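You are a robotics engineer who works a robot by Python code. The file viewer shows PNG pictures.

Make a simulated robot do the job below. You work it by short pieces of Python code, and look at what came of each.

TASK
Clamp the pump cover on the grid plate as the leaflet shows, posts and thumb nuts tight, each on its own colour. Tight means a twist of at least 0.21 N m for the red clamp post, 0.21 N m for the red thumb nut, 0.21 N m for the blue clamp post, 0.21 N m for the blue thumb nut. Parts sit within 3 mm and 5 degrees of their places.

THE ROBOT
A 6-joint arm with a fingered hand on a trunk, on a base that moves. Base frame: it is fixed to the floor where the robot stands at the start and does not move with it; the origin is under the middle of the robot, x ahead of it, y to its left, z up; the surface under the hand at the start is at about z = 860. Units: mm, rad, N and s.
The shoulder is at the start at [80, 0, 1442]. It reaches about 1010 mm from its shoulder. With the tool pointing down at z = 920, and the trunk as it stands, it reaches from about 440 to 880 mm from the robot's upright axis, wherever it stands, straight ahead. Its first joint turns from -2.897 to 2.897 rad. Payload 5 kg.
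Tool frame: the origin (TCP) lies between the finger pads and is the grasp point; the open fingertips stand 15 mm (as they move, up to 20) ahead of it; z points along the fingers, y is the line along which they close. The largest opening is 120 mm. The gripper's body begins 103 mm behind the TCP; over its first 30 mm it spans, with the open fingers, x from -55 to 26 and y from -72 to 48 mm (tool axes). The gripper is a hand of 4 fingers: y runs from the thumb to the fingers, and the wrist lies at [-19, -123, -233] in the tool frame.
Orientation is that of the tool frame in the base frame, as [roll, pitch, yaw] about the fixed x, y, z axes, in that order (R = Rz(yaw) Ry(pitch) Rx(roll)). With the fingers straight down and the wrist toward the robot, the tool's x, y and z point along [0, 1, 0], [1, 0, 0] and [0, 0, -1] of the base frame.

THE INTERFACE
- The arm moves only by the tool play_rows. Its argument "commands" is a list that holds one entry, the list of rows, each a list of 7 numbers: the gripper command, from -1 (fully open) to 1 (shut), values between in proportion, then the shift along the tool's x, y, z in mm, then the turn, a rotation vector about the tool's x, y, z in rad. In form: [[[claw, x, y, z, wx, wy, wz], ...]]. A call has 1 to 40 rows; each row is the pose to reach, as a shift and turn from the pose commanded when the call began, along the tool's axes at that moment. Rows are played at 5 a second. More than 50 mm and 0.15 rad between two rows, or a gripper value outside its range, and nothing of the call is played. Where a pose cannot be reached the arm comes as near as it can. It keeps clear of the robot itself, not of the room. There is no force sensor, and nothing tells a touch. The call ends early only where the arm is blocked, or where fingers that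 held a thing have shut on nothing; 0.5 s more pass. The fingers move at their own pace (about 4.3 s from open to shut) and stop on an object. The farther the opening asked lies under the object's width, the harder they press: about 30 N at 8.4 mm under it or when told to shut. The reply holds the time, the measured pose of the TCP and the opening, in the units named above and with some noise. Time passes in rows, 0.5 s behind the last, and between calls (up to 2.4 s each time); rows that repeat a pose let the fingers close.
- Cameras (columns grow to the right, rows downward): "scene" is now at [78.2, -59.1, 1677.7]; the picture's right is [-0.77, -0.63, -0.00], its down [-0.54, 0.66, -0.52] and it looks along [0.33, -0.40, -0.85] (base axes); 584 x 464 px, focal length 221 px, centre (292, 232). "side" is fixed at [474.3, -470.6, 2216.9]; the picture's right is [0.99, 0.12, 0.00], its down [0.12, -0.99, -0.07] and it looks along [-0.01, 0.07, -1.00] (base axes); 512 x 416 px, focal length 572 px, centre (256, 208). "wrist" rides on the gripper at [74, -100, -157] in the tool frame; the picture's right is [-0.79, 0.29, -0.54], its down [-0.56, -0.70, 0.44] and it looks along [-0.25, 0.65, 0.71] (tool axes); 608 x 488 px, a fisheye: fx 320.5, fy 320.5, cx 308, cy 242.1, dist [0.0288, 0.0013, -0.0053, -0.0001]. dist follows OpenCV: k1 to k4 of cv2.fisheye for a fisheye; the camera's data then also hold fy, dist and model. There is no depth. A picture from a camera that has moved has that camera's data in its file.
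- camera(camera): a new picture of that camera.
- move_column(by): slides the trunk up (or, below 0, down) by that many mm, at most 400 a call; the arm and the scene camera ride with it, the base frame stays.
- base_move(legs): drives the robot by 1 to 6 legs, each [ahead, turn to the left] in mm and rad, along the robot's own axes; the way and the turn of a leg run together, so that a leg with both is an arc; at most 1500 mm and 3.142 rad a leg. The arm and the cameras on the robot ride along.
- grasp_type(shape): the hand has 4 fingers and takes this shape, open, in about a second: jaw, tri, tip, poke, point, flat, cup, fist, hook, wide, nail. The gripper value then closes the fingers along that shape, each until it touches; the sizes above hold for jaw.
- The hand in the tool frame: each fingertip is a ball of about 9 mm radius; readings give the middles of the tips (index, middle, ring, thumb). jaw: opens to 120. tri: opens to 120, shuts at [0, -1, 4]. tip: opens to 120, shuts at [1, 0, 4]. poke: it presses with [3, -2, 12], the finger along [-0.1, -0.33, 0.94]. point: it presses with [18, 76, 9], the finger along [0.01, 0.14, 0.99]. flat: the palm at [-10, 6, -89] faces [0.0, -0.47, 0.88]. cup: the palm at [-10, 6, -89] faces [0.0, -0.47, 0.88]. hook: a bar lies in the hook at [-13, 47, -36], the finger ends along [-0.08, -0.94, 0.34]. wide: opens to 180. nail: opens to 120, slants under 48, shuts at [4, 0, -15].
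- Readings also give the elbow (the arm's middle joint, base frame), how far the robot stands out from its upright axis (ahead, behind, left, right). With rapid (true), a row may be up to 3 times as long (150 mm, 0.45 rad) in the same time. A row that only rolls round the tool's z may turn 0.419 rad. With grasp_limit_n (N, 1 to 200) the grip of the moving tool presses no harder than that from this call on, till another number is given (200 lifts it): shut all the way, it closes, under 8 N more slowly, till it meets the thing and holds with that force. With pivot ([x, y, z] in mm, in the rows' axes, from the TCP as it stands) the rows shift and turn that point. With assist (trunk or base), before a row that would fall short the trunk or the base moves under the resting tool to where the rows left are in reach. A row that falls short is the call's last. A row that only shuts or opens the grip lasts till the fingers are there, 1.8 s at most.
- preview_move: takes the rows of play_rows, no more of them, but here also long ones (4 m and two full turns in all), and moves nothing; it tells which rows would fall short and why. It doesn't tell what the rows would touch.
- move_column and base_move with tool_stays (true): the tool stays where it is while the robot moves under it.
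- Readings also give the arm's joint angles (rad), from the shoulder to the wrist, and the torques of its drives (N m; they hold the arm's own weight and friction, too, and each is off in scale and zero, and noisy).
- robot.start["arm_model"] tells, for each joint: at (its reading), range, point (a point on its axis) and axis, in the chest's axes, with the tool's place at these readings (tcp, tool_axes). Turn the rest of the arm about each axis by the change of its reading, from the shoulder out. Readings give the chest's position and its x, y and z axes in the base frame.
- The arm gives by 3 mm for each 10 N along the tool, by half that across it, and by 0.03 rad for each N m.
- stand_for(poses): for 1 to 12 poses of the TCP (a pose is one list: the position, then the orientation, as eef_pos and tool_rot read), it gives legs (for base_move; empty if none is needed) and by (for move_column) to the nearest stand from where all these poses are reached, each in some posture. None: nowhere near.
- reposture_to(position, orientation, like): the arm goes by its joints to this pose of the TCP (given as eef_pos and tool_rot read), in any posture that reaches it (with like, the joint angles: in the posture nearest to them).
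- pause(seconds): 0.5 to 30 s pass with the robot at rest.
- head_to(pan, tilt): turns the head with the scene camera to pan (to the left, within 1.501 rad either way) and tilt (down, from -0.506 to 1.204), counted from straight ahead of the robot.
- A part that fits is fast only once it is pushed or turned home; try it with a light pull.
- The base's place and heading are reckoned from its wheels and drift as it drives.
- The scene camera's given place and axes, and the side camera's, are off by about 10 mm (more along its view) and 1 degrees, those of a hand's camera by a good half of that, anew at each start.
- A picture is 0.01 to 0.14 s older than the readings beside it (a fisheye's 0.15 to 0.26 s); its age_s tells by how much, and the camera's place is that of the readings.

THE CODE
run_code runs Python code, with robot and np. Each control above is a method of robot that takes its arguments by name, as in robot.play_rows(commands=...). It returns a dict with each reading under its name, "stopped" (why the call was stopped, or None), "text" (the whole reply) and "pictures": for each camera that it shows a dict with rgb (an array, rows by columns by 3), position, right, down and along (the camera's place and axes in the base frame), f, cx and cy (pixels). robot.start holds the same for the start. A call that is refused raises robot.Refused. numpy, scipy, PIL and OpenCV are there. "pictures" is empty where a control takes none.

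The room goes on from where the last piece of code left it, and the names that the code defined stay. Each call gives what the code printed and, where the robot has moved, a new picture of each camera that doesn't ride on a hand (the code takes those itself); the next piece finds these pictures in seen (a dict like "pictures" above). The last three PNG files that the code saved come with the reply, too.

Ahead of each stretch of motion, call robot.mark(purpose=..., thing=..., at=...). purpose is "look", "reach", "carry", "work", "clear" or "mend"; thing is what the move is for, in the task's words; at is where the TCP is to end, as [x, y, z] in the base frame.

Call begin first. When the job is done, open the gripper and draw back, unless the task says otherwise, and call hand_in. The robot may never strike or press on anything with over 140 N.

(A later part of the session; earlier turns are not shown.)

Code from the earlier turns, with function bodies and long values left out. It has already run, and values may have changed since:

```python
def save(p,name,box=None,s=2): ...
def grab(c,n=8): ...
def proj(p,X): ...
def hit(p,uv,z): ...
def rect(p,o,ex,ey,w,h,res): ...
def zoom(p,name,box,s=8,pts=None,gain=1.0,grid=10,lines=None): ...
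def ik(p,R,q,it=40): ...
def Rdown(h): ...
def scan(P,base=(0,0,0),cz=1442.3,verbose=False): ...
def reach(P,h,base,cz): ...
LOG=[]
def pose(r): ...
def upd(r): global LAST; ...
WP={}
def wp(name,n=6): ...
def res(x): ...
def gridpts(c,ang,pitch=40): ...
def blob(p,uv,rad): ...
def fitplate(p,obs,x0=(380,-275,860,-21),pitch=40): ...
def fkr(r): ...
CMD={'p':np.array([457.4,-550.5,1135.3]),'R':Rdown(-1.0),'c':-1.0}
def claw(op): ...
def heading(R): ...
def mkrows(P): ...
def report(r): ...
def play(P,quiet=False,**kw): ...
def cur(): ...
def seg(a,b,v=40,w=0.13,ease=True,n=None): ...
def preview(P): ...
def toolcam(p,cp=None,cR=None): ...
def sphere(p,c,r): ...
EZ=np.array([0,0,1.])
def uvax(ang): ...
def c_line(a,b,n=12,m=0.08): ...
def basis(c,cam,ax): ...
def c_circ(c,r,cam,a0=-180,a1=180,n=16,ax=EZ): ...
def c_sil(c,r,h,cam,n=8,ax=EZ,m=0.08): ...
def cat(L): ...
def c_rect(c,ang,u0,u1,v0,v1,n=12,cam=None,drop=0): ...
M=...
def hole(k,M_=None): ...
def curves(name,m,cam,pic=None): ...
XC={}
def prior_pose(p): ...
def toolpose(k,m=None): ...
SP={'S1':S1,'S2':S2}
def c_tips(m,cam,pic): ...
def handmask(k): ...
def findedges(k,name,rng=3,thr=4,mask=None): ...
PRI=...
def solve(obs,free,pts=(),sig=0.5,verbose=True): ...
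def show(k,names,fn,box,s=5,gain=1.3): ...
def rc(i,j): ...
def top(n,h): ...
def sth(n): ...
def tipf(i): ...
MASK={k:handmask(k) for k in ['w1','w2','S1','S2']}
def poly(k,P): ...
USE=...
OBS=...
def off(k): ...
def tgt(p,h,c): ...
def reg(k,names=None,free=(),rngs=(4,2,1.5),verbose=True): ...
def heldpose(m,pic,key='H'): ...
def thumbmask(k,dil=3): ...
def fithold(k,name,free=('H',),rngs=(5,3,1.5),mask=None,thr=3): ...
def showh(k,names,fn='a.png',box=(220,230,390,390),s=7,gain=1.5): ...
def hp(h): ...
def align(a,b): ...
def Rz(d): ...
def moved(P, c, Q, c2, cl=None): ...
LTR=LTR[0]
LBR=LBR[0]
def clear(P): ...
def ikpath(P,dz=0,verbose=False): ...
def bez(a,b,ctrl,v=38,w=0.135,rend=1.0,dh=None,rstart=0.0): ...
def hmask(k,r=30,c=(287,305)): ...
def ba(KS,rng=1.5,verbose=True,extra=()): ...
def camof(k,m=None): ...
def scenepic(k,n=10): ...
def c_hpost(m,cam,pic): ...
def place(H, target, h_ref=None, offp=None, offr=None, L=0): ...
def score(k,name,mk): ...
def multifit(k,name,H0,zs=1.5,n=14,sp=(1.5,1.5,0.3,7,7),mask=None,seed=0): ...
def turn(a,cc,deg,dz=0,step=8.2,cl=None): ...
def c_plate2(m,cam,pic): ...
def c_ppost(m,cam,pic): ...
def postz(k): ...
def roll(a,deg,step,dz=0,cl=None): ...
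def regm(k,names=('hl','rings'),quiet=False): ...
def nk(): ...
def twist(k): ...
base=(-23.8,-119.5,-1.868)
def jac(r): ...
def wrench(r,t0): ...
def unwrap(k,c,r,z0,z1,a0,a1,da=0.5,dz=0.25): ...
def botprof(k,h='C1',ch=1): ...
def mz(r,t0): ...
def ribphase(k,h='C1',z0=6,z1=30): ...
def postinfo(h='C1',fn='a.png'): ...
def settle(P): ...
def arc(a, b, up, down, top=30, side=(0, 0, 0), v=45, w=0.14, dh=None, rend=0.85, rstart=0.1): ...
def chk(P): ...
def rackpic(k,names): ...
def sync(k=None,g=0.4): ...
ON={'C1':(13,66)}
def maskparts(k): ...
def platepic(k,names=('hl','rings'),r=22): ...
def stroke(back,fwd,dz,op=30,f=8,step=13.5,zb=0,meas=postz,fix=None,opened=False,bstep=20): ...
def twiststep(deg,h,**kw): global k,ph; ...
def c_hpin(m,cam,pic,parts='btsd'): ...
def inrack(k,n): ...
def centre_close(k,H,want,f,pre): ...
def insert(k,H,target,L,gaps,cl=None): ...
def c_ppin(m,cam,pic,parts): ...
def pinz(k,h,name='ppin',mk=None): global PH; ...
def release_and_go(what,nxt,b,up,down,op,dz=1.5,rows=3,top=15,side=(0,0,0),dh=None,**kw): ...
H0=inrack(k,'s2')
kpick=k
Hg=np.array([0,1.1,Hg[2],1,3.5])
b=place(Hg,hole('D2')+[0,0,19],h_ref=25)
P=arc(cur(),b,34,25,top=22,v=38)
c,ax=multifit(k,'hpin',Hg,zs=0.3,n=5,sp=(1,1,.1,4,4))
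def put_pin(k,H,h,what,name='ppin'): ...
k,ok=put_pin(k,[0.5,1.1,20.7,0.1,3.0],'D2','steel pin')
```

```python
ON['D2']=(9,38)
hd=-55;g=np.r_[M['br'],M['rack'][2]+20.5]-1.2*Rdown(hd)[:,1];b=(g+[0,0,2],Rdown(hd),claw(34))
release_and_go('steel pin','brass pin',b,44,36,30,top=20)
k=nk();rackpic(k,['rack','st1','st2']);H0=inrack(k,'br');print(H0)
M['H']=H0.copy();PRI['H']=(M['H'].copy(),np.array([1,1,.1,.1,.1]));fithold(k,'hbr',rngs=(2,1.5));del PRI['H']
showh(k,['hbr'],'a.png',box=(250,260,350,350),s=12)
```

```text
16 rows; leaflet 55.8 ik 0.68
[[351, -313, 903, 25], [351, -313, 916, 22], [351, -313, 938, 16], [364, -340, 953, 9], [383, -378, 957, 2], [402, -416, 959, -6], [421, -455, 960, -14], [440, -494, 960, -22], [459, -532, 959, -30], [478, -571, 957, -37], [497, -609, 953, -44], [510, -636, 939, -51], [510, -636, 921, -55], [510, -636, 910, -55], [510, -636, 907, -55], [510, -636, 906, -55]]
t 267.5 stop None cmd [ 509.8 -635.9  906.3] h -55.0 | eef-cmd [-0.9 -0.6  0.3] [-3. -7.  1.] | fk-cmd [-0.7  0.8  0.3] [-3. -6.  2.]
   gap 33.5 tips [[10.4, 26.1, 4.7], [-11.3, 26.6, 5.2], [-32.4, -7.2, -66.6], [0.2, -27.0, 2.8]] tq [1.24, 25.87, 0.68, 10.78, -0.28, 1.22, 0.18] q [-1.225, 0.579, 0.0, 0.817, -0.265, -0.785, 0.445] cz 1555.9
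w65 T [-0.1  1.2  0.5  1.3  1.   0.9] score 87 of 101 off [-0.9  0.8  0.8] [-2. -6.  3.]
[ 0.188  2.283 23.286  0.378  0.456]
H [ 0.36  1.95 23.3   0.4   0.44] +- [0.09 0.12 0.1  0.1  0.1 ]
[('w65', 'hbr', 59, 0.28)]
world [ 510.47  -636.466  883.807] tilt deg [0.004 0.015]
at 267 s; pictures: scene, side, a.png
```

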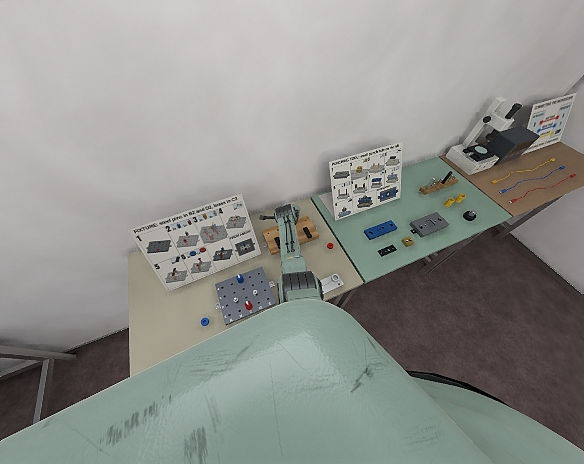

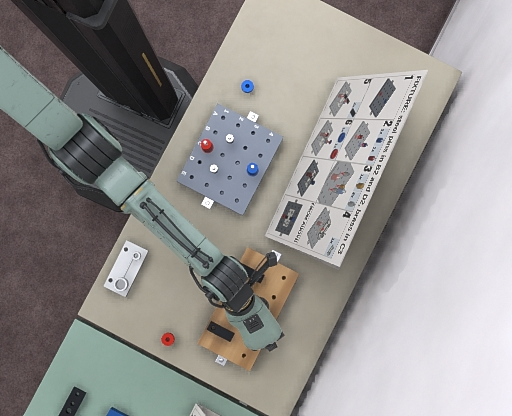

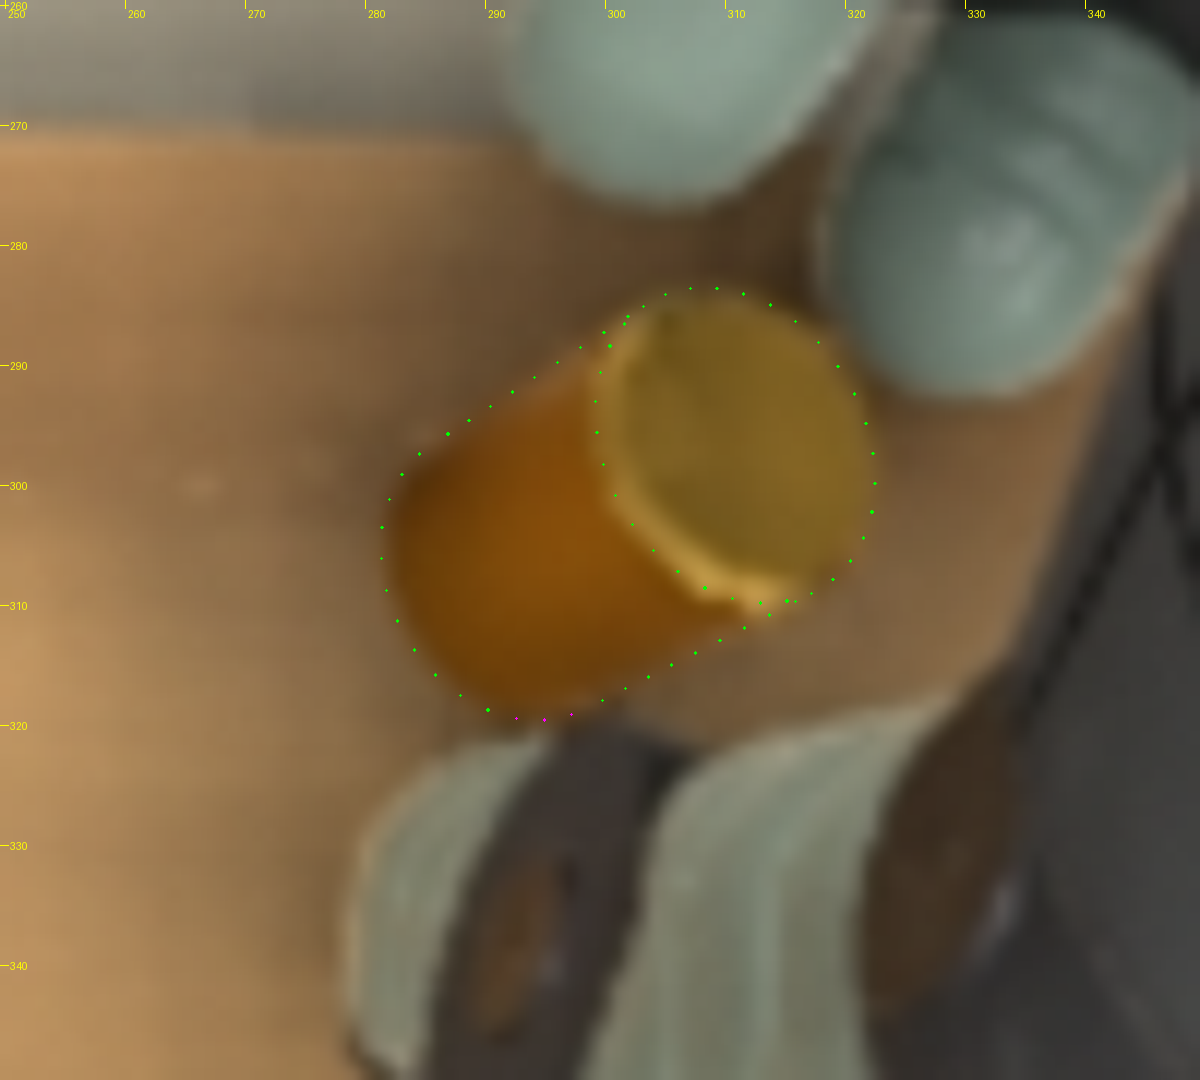

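```python
centre_close(k,M['H'],[0,1.3,20.6],4,20)
k=nk();rackpic(k,['rack','st1','st2']);Hg=inrack(k,'br');print(Hg);kpick=k
assert 7<LAST['finger_gap']<14
sync(k);robot.mark(purpose='carry',thing='brass pin',at=(hole('C3')+[0,0,20.6]).round(1).tolist())
Hg=np.array([0,1.1,Hg[2],0.5,3.0])
b=place(Hg,hole('C3')+[0,0,19],h_ref=-108)
P=arc(cur(),b,34,58,top=14,v=38,side=(-70,0,0),rend=0.7);chk(P);assert clear(P)>18 and min(ikpath(P))>0.02
play(P)
k=nk();platepic(k);c,ax=multifit(k,'hbr',Hg,zs=0.3,n=5,sp=(1,1,.1,4,4));print(c-hole('C3'),c-12*ax-hole('C3'))
showh(k,['hbrd','hl'],'a.png',box=(250,260,350,350),s=12);show(k,['hl'],'c.png',(0,0,608,488),2)
```

```text
t 270.5 stop None cmd [ 509.6 -635.4  904.4] h -54.9 | eef-cmd [ 0.3 -0.8  0.2] [-4. -6.  2.] | fk-cmd [ 0.6 -0.4  0.2] [-5. -7.  2.]
   gap 8.4 tips [[10.9, 12.0, 6.1], [-10.9, 12.8, 4.2], [-32.8, -7.1, -72.1], [0.5, -16.4, 3.7]] tq [1.97, 25.73, 0.82, 10.07, -0.43, 0.92, 0.12] q [-1.225, 0.585, 0.0, 0.799, -0.269, -0.771, 0.449] cz 1555.9
w66 T [-0.1  0.5 -0.4  0.9 -0.5  1.4] score 87 of 100 off [ 0.1 -0.3 -0.4] [-3. -7.  3.]
[-0.118  1.316 20.14   0.415  0.682]
19 rows; leaflet 57.3 ik 0.04
[[510, -636, 908, -55], [510, -636, 920, -56], [510, -636, 939, -60], [501, -621, 959, -64], [485, -593, 970, -69], [469, -561, 977, -75], [454, -527, 981, -80], [441, -492, 984, -86], [429, -456, 985, -91], [419, -420, 986, -96], [412, -383, 986, -101], [406, -345, 985, -106], [404, -308, 982, -108], [404, -287, 968, -108], [404, -287, 946, -108], [404, -287, 930, -108], [404, -287, 920, -108], [404, -287, 918, -108], [404, -287, 917, -108]]
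t 274.7 stop None cmd [ 403.9 -286.7  917.2] h -108.0 | eef-cmd [ 0.1 -0.  -0.2] [-4.  6. -4.] | fk-cmd [1.1 0.2 0.1] [-3.  4. -4.]
   gap 8.5 tips [[11.3, 12.0, 5.0], [-10.9, 12.8, 4.2], [-32.6, -6.5, -73.3], [0.9, -16.6, 4.4]] tq [0.81, 16.36, 0.53, 10.09, -1.34, -0.62, 0.25] q [-1.951, 0.236, 0.0, 1.381, -0.648, -1.854, 1.862] cz 1555.9
w67 T [-0.6 -1.7 -0.8 -1.7 -0.4  1.8] score 78 of 106 off [-0.4 -2.3 -0.8] [-5.  4. -2.]
32.1 [ 0.8  0.4 20.1 -2.4 -1.7]
31.8 [ 0.8  0.4 20.1 -2.4 -1.9]
25.1 [  1.4  -0.9  20.2 -10.2   8.8]
H [ 0.8  0.4 20.1 -2.4 -1.8] world [ 404.1 -290.4  896.2] tilt deg [-0.5  3.4]
[ 0.571 -2.029 18.162] [ 0.683 -2.748  6.184]
at 275 s; pictures: scene, side, a.png, c.png
```

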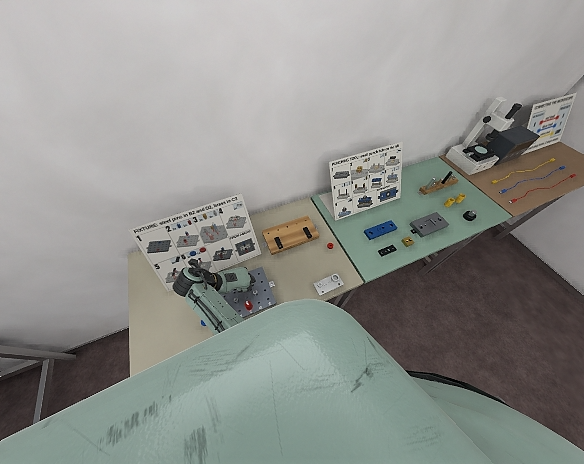

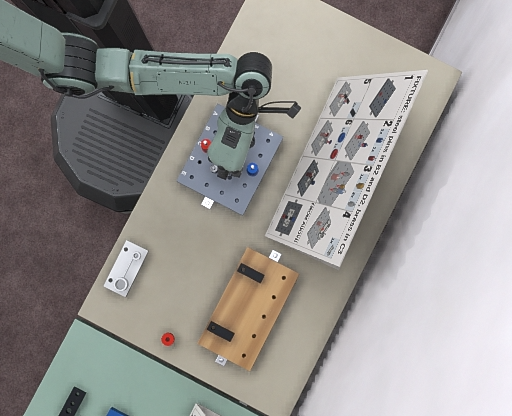

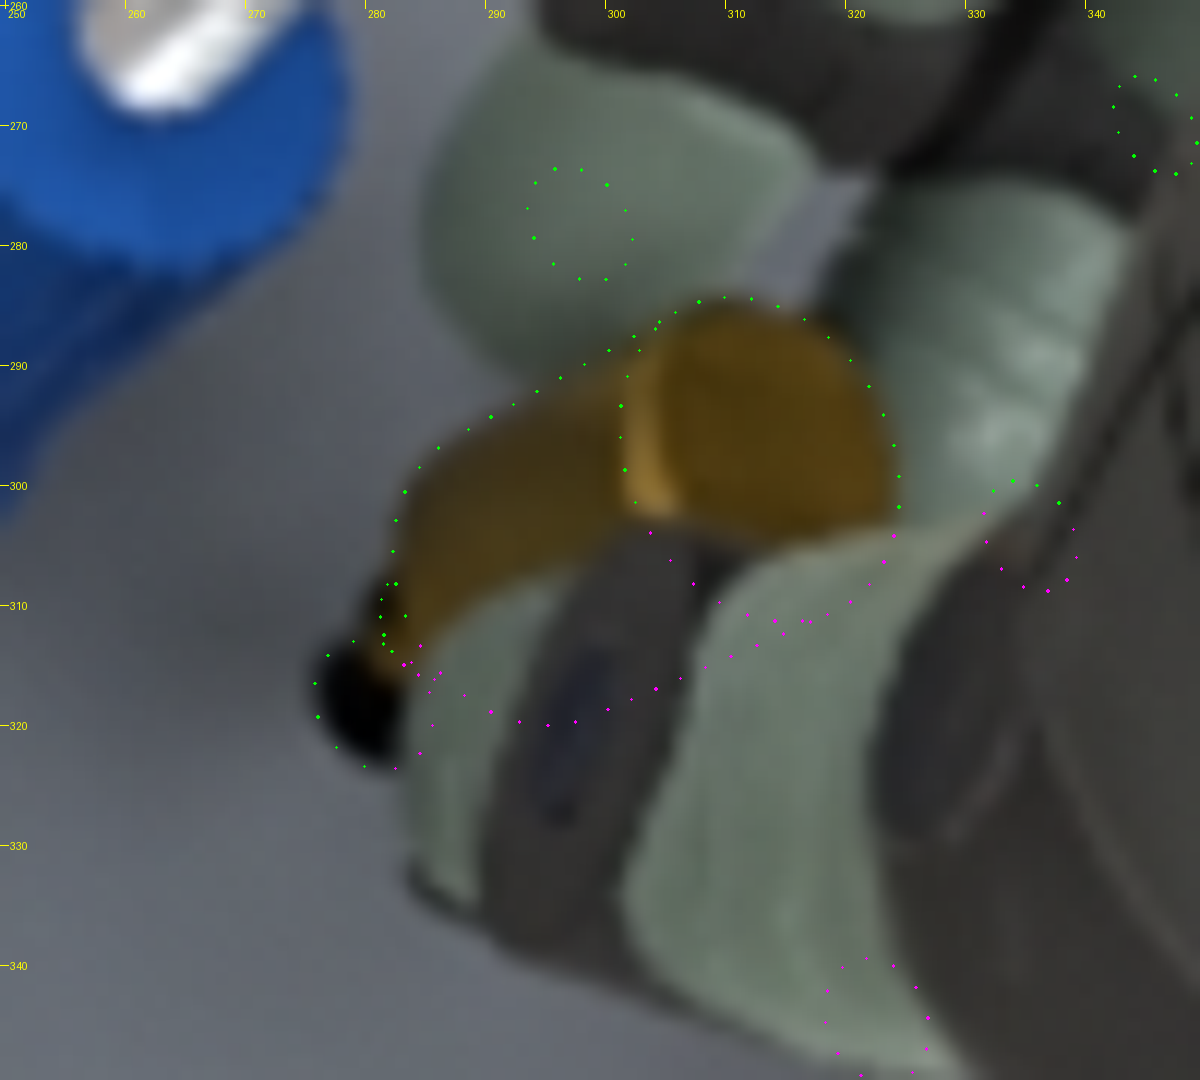

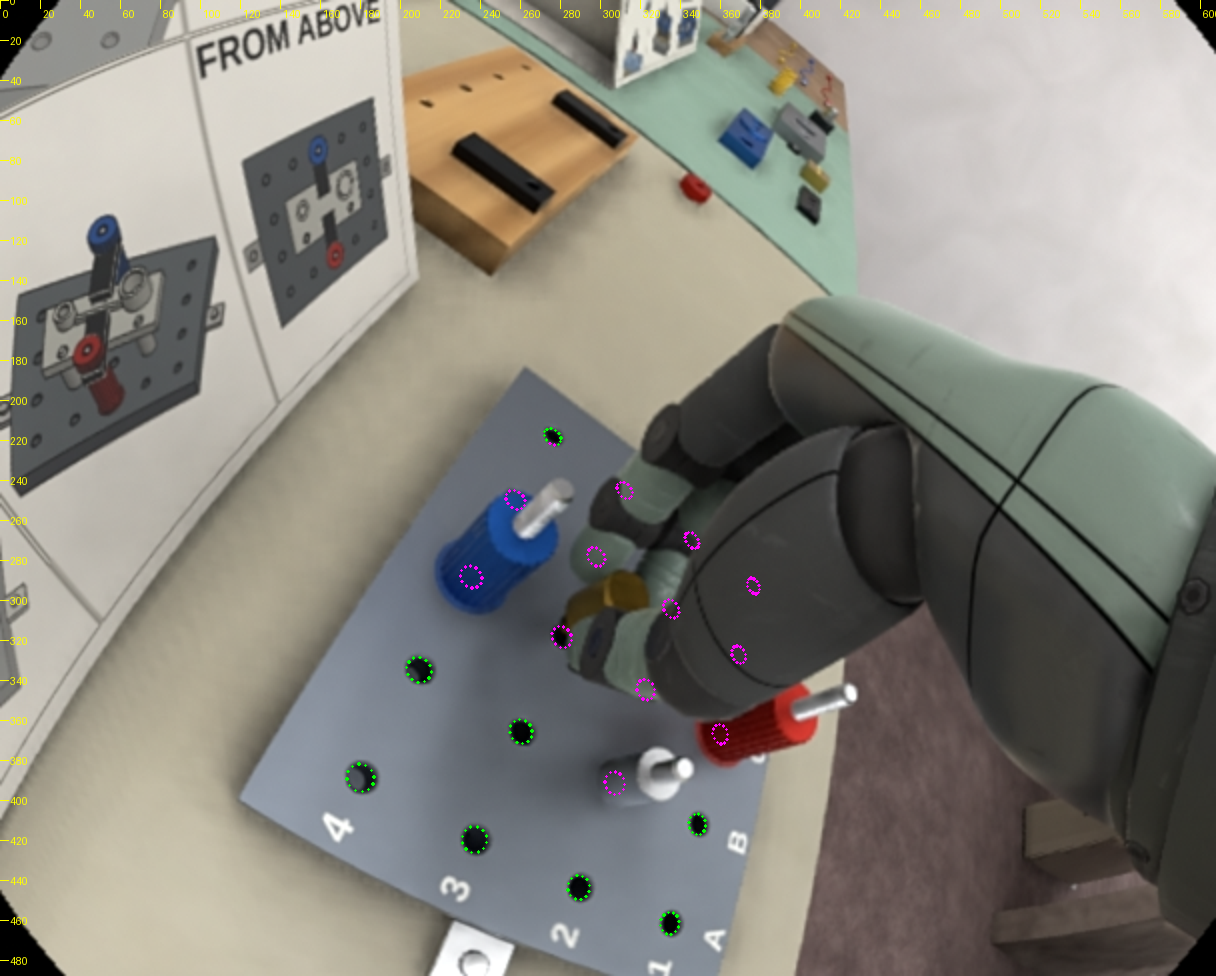

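```python
k,ok=put_pin(k,[0.7,0.3,20.1,-2,-1.0],'C3','brass pin','pbr')
```

```text
tip off [ 0.6 -2.5  6.2] tilt [-0.4  2.9]
t 276.5 stop None cmd [ 403.2 -288.1  905.2] h -108.0 | eef-cmd [ 0.7  0.3 -0.1] [-2. -2. -2.] | fk-cmd [1.  1.6 0.6] [-2. -2. -2.]
   gap 8.5 tips [[11.3, 12.0, 5.0], [-10.9, 12.8, 4.2], [-32.6, -6.5, -73.3], [0.9, -16.6, 4.4]] tq [1.07, 17.62, 0.63, 9.88, -1.27, -0.51, 0.19] q [-1.927, 0.234, 0.0, 1.368, -0.6, -1.827, 1.852] cz 1555.9
w68 T [-1.2 -0.8 -0.5 -0.  -0.5  0.3] score 76 of 107 off [-0.6 -0.4  0.2] [-2. -3. -2.]
w68 C3 pin gap [8.09] score 24 tcp height [-0.8 -0.2 27.3]
t 278.0 stop None cmd [ 403.2 -288.1  895.5] h -108.0 | eef-cmd [1.  0.6 1.6] [ 2.  1. -2.] | fk-cmd [1.7 1.6 1.6] [ 1.  0. -3.]
   gap 8.5 tips [[11.3, 12.0, 5.4], [-10.9, 12.8, 4.2], [-33.4, -6.3, -74.6], [-0.6, -16.4, 4.5]] tq [1.13, 15.53, 0.57, 7.74, -0.3, -0.54, 0.09] q [-1.925, 0.241, 0.0, 1.333, -0.593, -1.806, 1.866] cz 1556.0
w69 T [-0.9 -0.9 -0.3 -4.3 -3.9  1. ] score 77 of 100 off [ 0.5 -0.1  1.3] [-2. -5. -2.]
w69 C3 pin gap [0.03] score 27 tcp height [ 0.3  0.1 18.7]
at 278 s; pictures: scene, side, a.png
```

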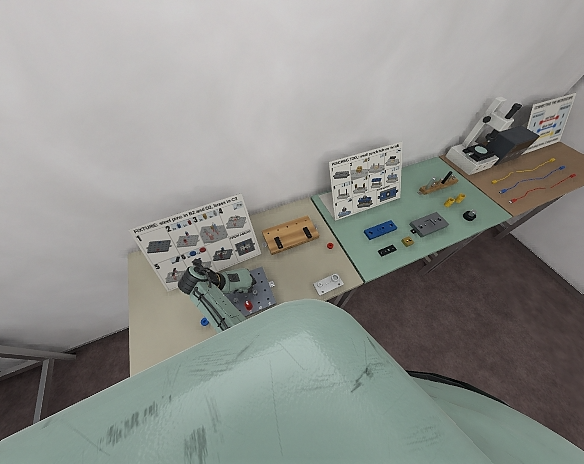

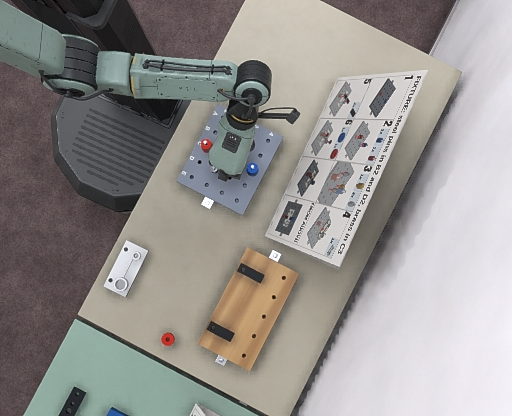

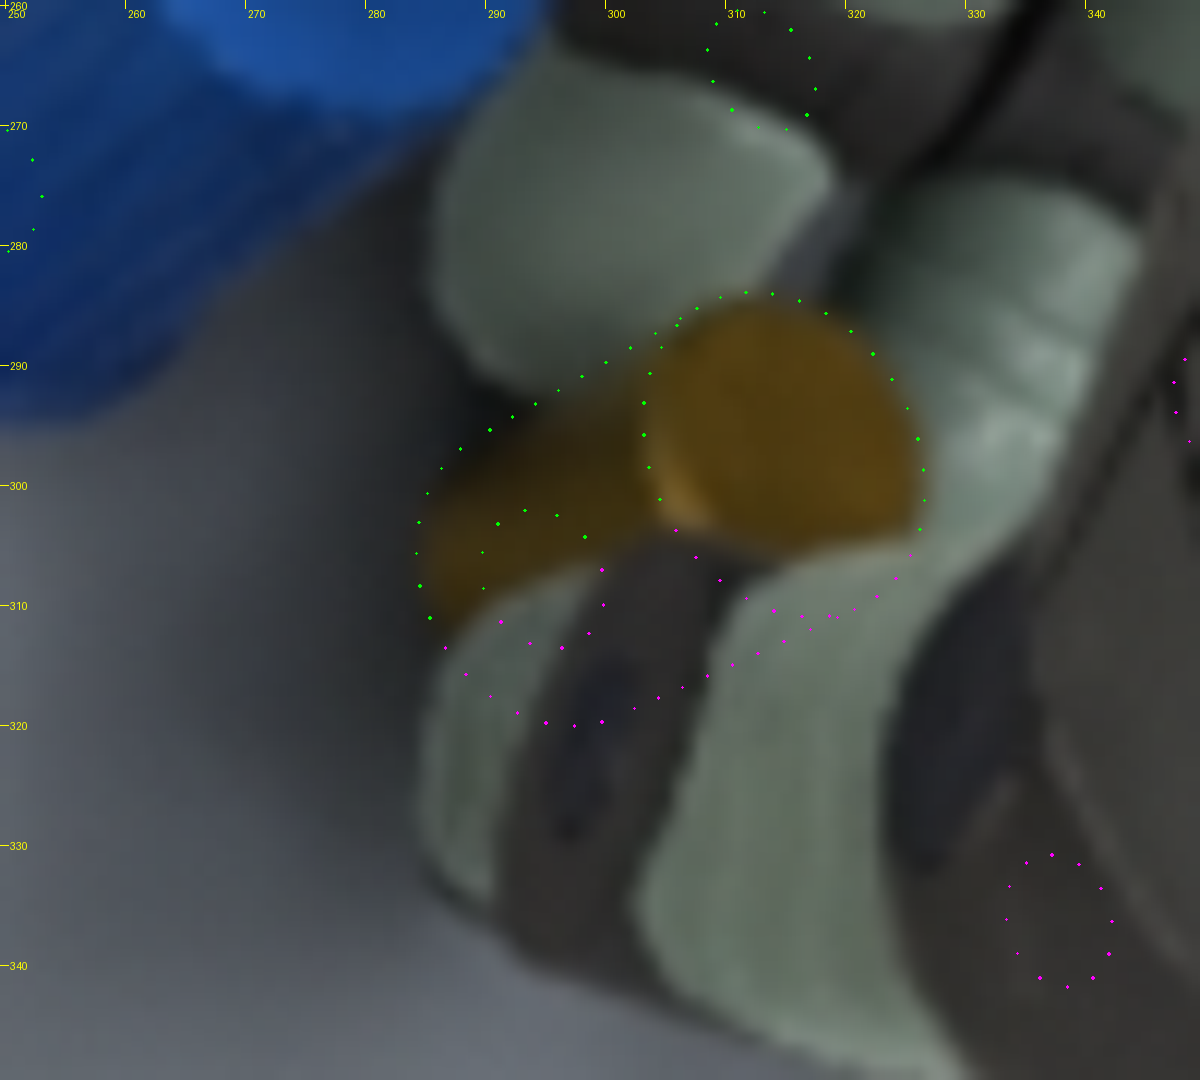

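```python
u_=uvax(M['plate'][3])[0];e_=LBR-LTR;hL=np.linalg.norm(e_);e_/=hL
def leaf(k,x0,y0,w,h,res=0.13): return rect(camof(k),LTR+u_*x0+e_*y0,u_,e_,w,h,res)
best={}
for nm,(x,y) in {'p4':(-50,95),'p7':(-145,225),'p6':(-245,235),'p5':(-335,235),'i5':(-310,170),'p8':(-50,225)}.items():
    X=LTR+u_*x+e_*y;L=[]
    for kk in WP:
        if 'T'+kk not in M: continue
        q=camof(kk);uv=proj(q,X)
        if 30<uv[0]<580 and 30<uv[1]<460 and not MASK[kk][int(uv[1]),int(uv[0])]:
            a=proj(q,X+u_)-uv;b_=proj(q,X+e_)-uv;L.append((round(abs(a[0]*b_[1]-a[1]*b_[0]),2),kk))
    L.sort(reverse=True);best[nm]=(L[0][1],x,y);print(nm,L[:3])
f=lambda nm:np.clip(leaf(best[nm][0],best[nm][1]-45,best[nm][2]-45,90,90)*1.3,0,255)
save(np.hstack([f('p4'),f('p7')]),'a.png',s=1);save(np.hstack([f('p5'),f('p6')]),'b.png',s=1);save(np.hstack([f('i5'),f('p8')]),'c.png',s=1)
```

```text
p4 [(np.float64(2.97), 'w2'), (np.float64(0.83), 'w49'), (np.float64(0.73), 'w1')]
p7 [(np.float64(3.52), 'w44'), (np.float64(3.44), 'w43'), (np.float64(3.41), 'w47')]
p6 [(np.float64(2.98), 'w52'), (np.float64(2.42), 'w51'), (np.float64(2.38), 'w45')]
p5 [(np.float64(1.7), 'w59'), (np.float64(1.66), 'w58'), (np.float64(1.59), 'w57')]
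i5 [(np.float64(0.67), 'w48'), (np.float64(0.5), 'w30'), (np.float64(0.42), 'w64')]
p8 [(np.float64(4.12), 'w56'), (np.float64(4.01), 'w55'), (np.float64(2.03), 'w7')]
at 278 s; pictures: a.png, b.png, c.png
```

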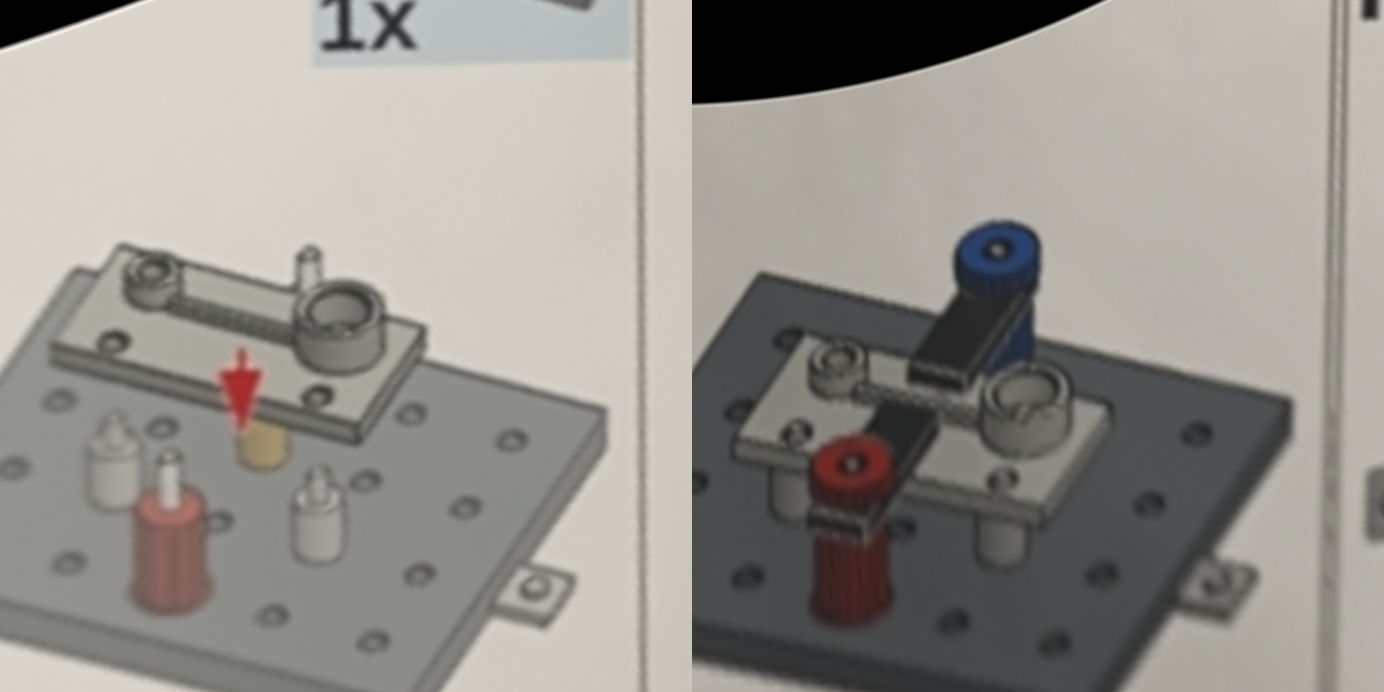

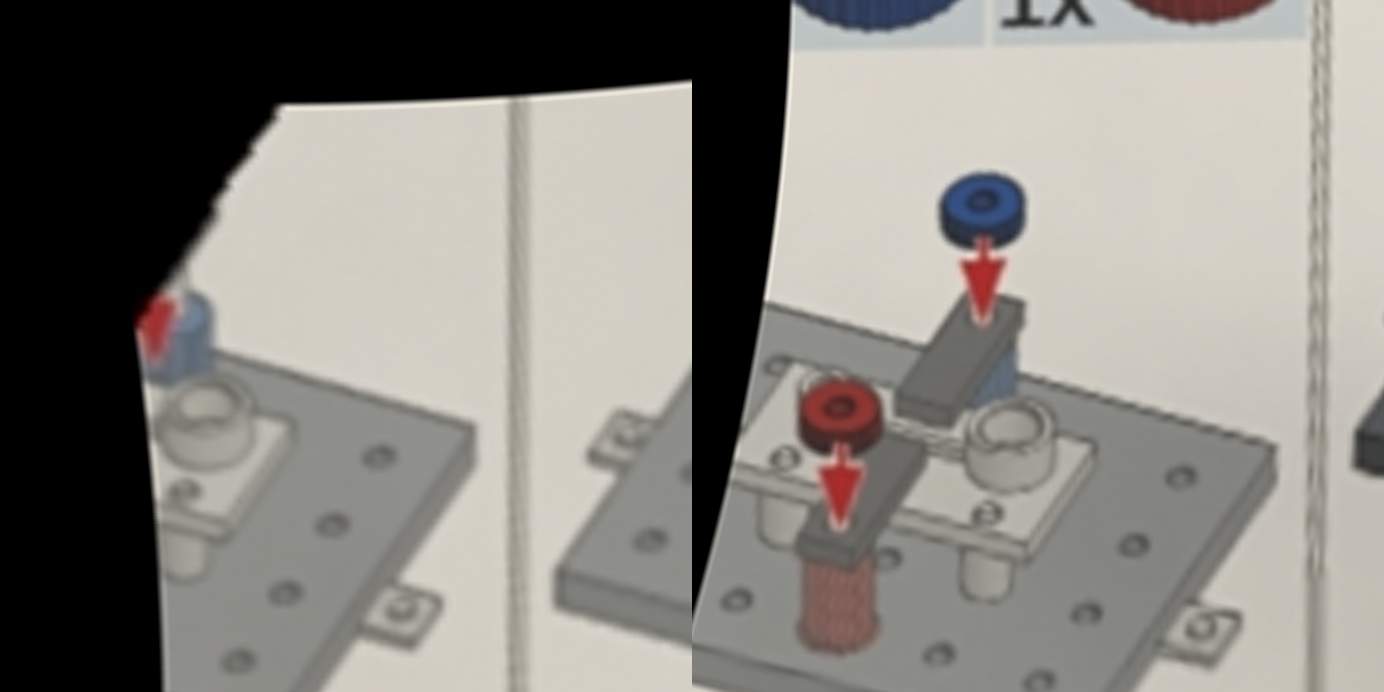

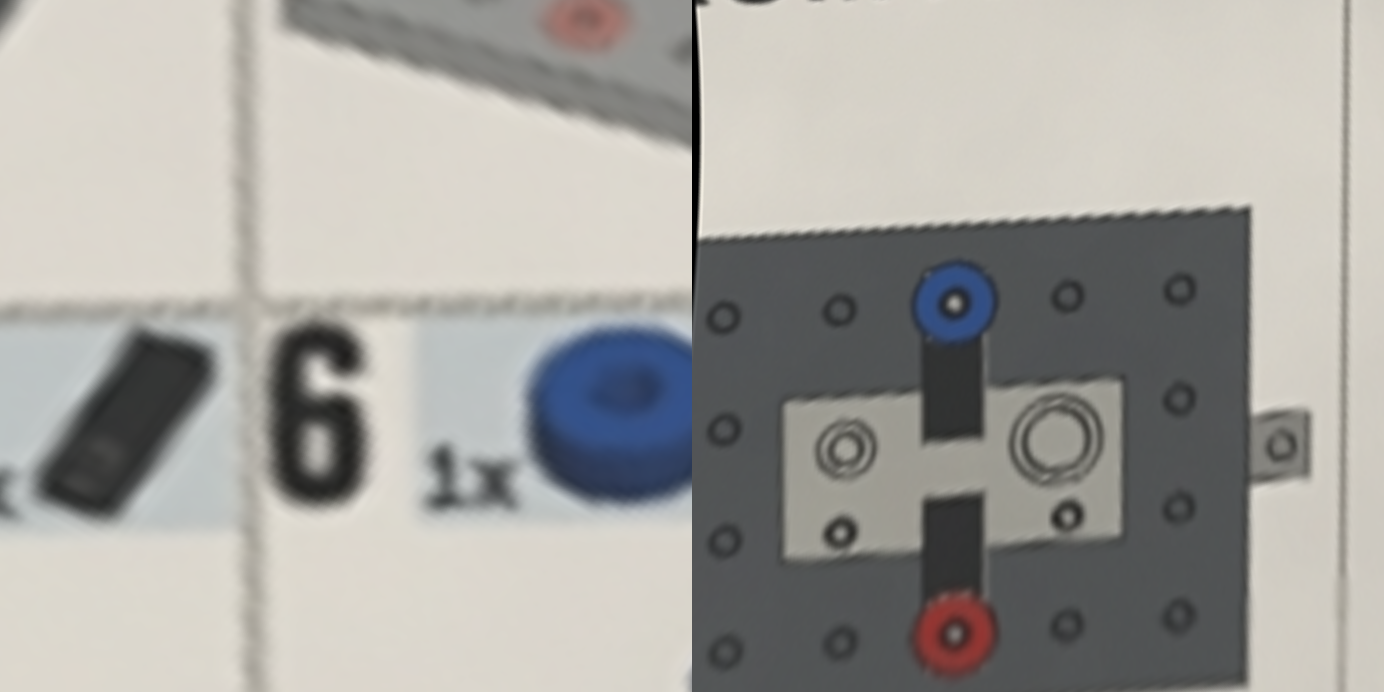

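```python
print(scan([175,-568,876],base,1556),scan([175,-568,960],base,1556),scan([280,-420,975],base,1556),scan([385,-281,975],base,1556))
b=(np.array([166,-566,945.]),Rdown(71.3),claw(100));P=arc(cur(),b,66,10,top=15,dh=179.3,rend=0.97,rstart=0.15,w=0.148);chk(P);print(ikpath(P));preview(P+[(b[0]-[0,0,70],b[1],b[2])]);
```

```text
(-60, [[-195, 110]]) (-60, [[-155, 45]]) (-35, [[-120, 60]]) (-10, [[-105, 85]])
31 rows; leaflet 120.3 ik -0.11
[[403, -288, 898, -108], [403, -288, 904, -108], [403, -288, 913, -108], [403, -288, 924, -108], [403, -288, 936, -105], [403, -288, 947, -99], [403, -288, 958, -93], [398, -295, 966, -86], [386, -309, 969, -79], [374, -323, 971, -72], [361, -337, 972, -65], [349, -352, 973, -57], [337, -366, 973, -49], [325, -380, 974, -41], [312, -395, 974, -33], [300, -409, 974, -25], [288, -423, 974, -17], [275, -438, 974, -9], [263, -452, 974, 0], [251, -467, 973, 8], [239, -481, 973, 16], [226, -495, 972, 23], [214, -510, 971, 31], [202, -524, 969, 38], [190, -538, 968, 46], [178, -552, 965, 52], [168, -564, 959, 59], [166, -566, 951, 65], [166, -566, 947, 71], [166, -566, 945, 71], [166, -566, 945, 71]]
[0.2, 0.19, 0.16, 0.14, 0.13, 0.15, 0.18, 0.23, 0.31, 0.4, 0.5, 0.57, 0.53, 0.51, 0.5, 0.5, 0.52, 0.55, 0.54, 0.43, 0.33, 0.24, 0.15, 0.08, 0.01, -0.04, -0.08, -0.09, -0.11, -0.11, -0.11]
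would fall short: row 26, 27, 28, 29, 30, 31, 32 (row 26: joint 5 at its end (1 is at the shoulder); short by 16.0 mm and 0.105 rad; another posture of the arm reaches the last pose; with assist the robot looks for a place from which the rows are in reach)
fingertips at the last pose, as now bent (base frame): [[159.0, -549.0, 871.0], [180.0, -555.0, 872.0], [195.0, -580.0, 951.0], [160.0, -579.0, 872.0]]
at 278 s; pictures: scene, side
```

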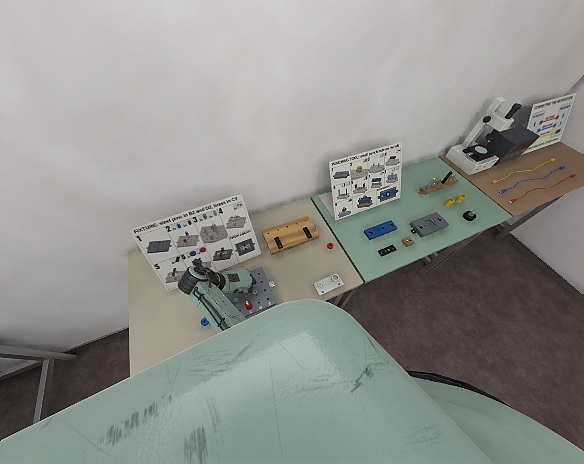

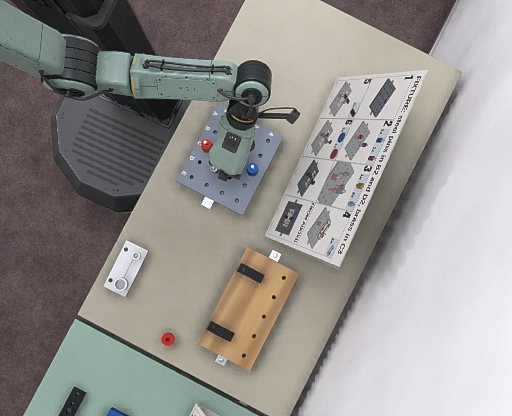

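```python
ON['C3']=(9,25)
hc_=M['cov'][3]-90;Rc=Rdown(hc_)
b=(np.r_[M['cov'][:2],925]+10*Rc[:,0],Rc,claw(60))
release_and_go('brass pin','pump cover',b,50,8,28,top=12)
r=upd(robot.grasp_type(shape='wide'));CMD['c']=-1.0;LOG[-1]['cmd']=dict(CMD);report(r)
kc1=nk();wp(kc1);MASK[kc1]=handmask(kc1)
show(kc1,['cov','rack','st1','st2','rn'],'a.png',(0,0,608,488),2.2,1.0)
```

```text
15 rows; leaflet 121.3 ik 0.08
[[403, -288, 902, -108], [403, -288, 916, -108], [403, -288, 938, -108], [388, -308, 953, -108], [362, -342, 956, -108], [336, -376, 957, -108], [309, -410, 957, -108], [283, -445, 956, -108], [256, -479, 955, -108], [230, -513, 952, -109], [204, -547, 947, -109], [187, -568, 939, -109], [185, -572, 929, -109], [185, -572, 926, -109], [185, -572, 925, -109]]
t 283.0 stop None cmd [ 184.9 -571.5  925. ] h -108.7 | eef-cmd [0.7 2.8 0.3] [ 1. -1. -1.] | fk-cmd [1.2 2.4 1.1] [ 1.  1. -3.]
   gap 57.6 tips [[12.5, 38.4, 5.3], [-10.6, 39.4, 3.6], [-32.9, -7.8, -66.0], [0.1, -40.1, 4.2]] tq [0.9, 10.91, 0.66, 10.1, -1.19, 0.61, 0.26] q [-1.086, -0.058, 0.0, 1.777, -0.578, -1.428, 1.115] cz 1555.9
t 284.0 stop None cmd [ 184.9 -571.5  925. ] h -108.7 | eef-cmd [0.3 3.1 0. ] [-1. -1. -1.] | fk-cmd [0.7 3.1 0.3] [-0.  1. -3.]
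   gap 173.5 tips [[8.3, 97.0, -17.8], [-14.5, 98.1, -17.9], [-36.4, 93.2, -19.3], [-0.9, -100.7, -17.8]] tq [1.28, 11.3, 0.87, 10.31, -1.31, 0.7, 0.21] q [-1.087, -0.061, 0.0, 1.778, -0.579, -1.426, 1.117] cz 1555.9
at 284 s; pictures: scene, side, a.png
```

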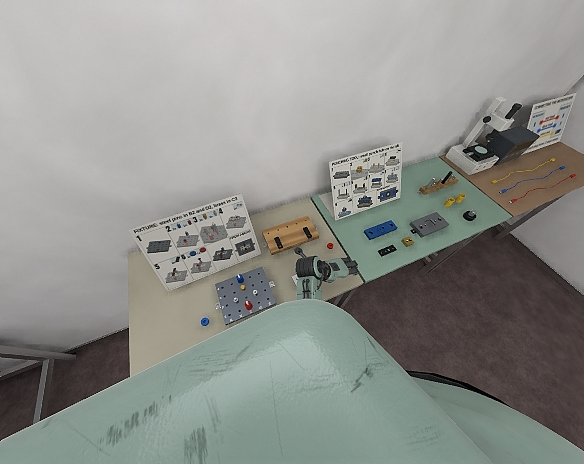

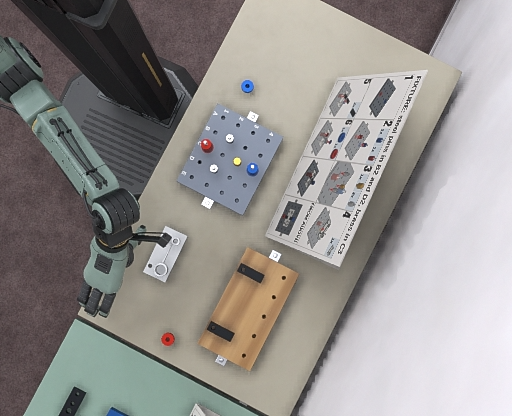

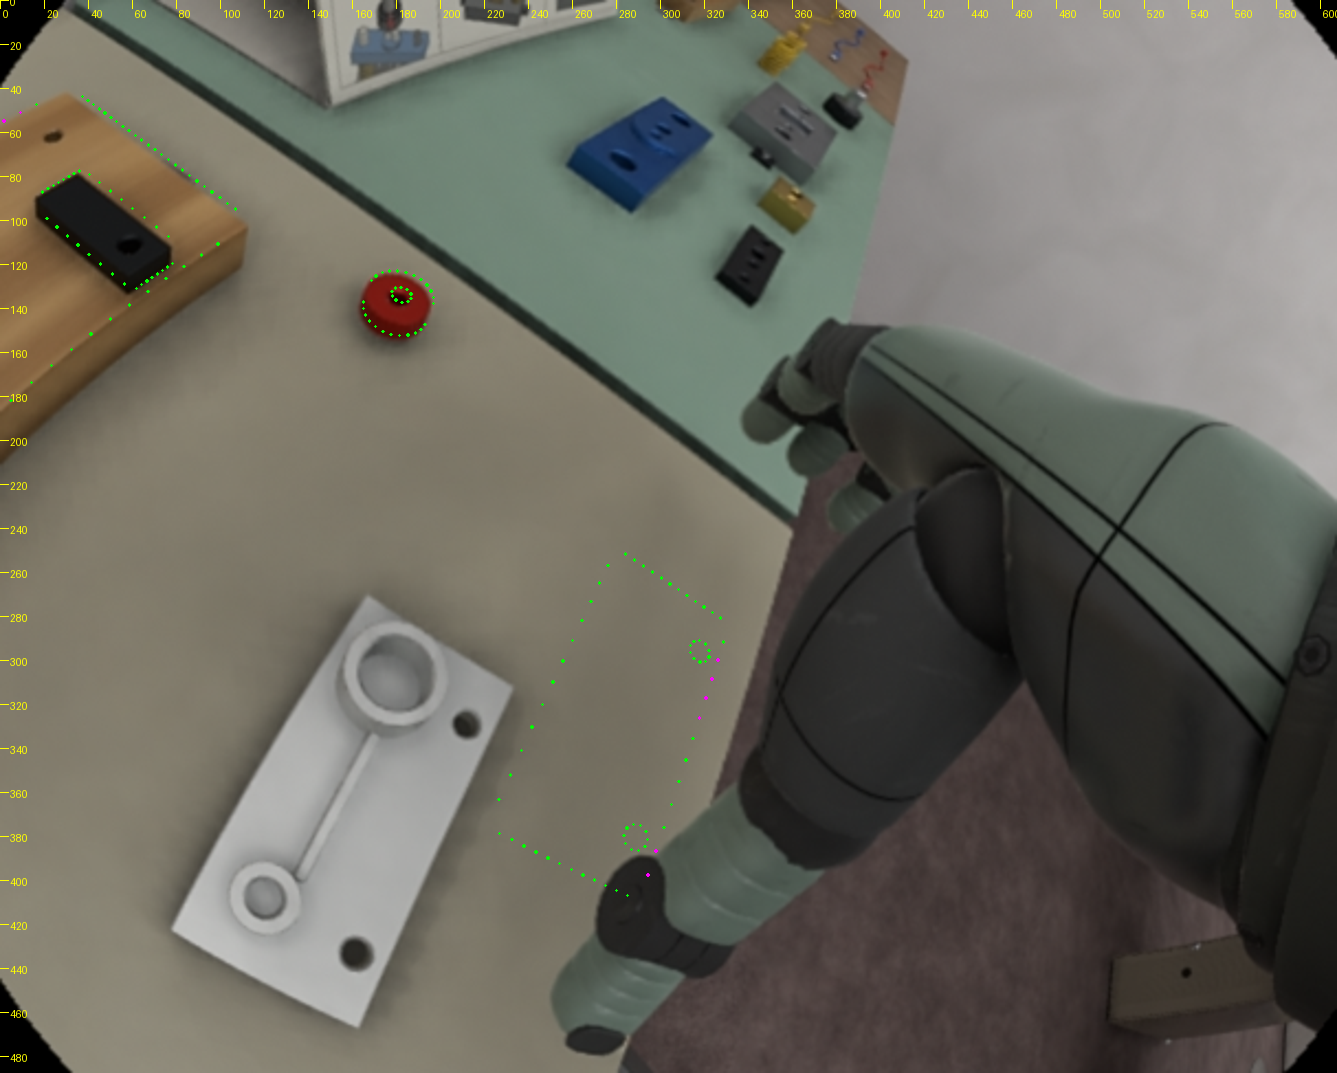

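```python
SP['S3']=grab('side',10);MASK['S3']=np.zeros((416,512),np.uint8);poly('S3',[(125,228),(172,228),(172,249),(125,249)])
kc2=nk();wp(kc2);MASK[kc2]=handmask(kc2)
regm(kc2,['rack','st2','rn'])
q=camof(kc2);h1,h2=hit(q,(211.7,328.7),872),hit(q,(161.7,433.3),872);print(h1,h2,np.linalg.norm(h1-h2))
uu=(h1-h2)/np.linalg.norm(h1-h2);ang=np.degrees(np.arctan2(uu[1],uu[0]))+90;M['cov_old']=M['cov'].copy()
M['cov']=np.r_[(h1+h2)/2+20*uvax(ang)[1],ang];print(M['cov'])
M['boss']=np.array([36,7.5,16,17,-38,8,10,12.])
def covcurves(c,Rc,m,cam,parts='rhb'):
    # c: middle of the top face; Rc columns: u, v, up
    u,v,w=Rc.T;a,b,rh,d=m['covd'];L=[];th=m['cth'][0]
    if 'r' in parts:
        P=[c+u*i*a+v*j*b for i,j in [(-1,-1),(1,-1),(1,1),(-1,1)]];Nn=[-v,u,v,-u]
        for i in range(4):
            dz=-th*w*((cam-P[i])@Nn[i]>0);L.append(c_line(P[i]+dz,P[(i+1)%4]+dz,24 if i%2==0 else 14,0.04))
    if 'h' in parts: L+=[c_circ(c+s*40*u-d*v,rh,cam,n=14,ax=w) for s in(1,-1)]
    if 'b' in parts:
        for bu,bv,br,bh in m['boss'].reshape(2,4): L.append(c_circ(c+bu*u+bv*v+bh*w,br,cam,n=24,ax=w))
    return cat(L)
M['cth']=np.array([10.])
XC['cov2']=lambda m,cam,pic:covcurves(m['cov'][:3],np.array([*uvax(m['cov'][3]),EZ]).T,m,cam)
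USE[kc2]=['rack','st2','rn','cov2','tips'];USE['S3']=['cov2','rn','bn','st1','st2']
PRI['covd']=(np.array([60,29,4.6,20.]),np.array([.15,.15,.3,.05]))
for rng in (4,2.5,1.5):
    for kk in (kc2,'S3'): OBS[kk]=[findedges(kk,n,rng) for n in USE[kk]]
    solve(OBS[kc2]+OBS['S3'],['T'+kc2,'cov','covd','boss'],verbose=rng<2)
show(kc2,USE[kc2],'a.png',(50,230,330,488),4.5,1.1);show('S3',USE['S3'],'b.png',(95,70,310,380),4,1.0)
print(scan(np.r_[M['cov'][:2],876],base,1556))
```

```text
w71 T [-0.5 -1.4  0.3 -2.7  0.8 -3.6] score 94 of 103 off [0.4 1.4 0.7] [-3.  0. -6.]
[ 232.062 -554.008  872.   ] [ 256.991 -478.786  872.   ] 79.2443554894822
[ 263.511 -522.689  872.     -18.335]
Tw71 [-1.29 -2.16  0.24 -1.18 -1.75  0.83] +- [0.18 0.23 0.35 1.6  1.36 0.95]
cov [ 262.09 -523.09  870.21  -18.09] +- [0.18 0.17 0.49 0.09]
covd [59.89 28.89  4.77 20.02] +- [0.1  0.06 0.08 0.05]
boss [ 35.66   8.24  15.39  19.38 -37.64  10.64   8.35  35.37] +- [0.55 0.14 0.14 1.59 0.14 0.15 0.16 3.41]
[('w71', 'rack', 36, 0.14), ('w71', 'st2', 32, 0.12), ('w71', 'rn', 34, 0.16), ('w71', 'cov2', 152, 0.11), ('w71', 'tips', 14, 0.74), ('S3', 'cov2', 116, 0.15), ('S3', 'rn', 34, 0.15), ('S3', 'bn', 34, 0.13), ('S3', 'st1', 32, 0.08), ('S3', 'st2', 32, 0.07)]
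(-45, [[-210, 120]])
at 284 s; pictures: a.png, b.png
```

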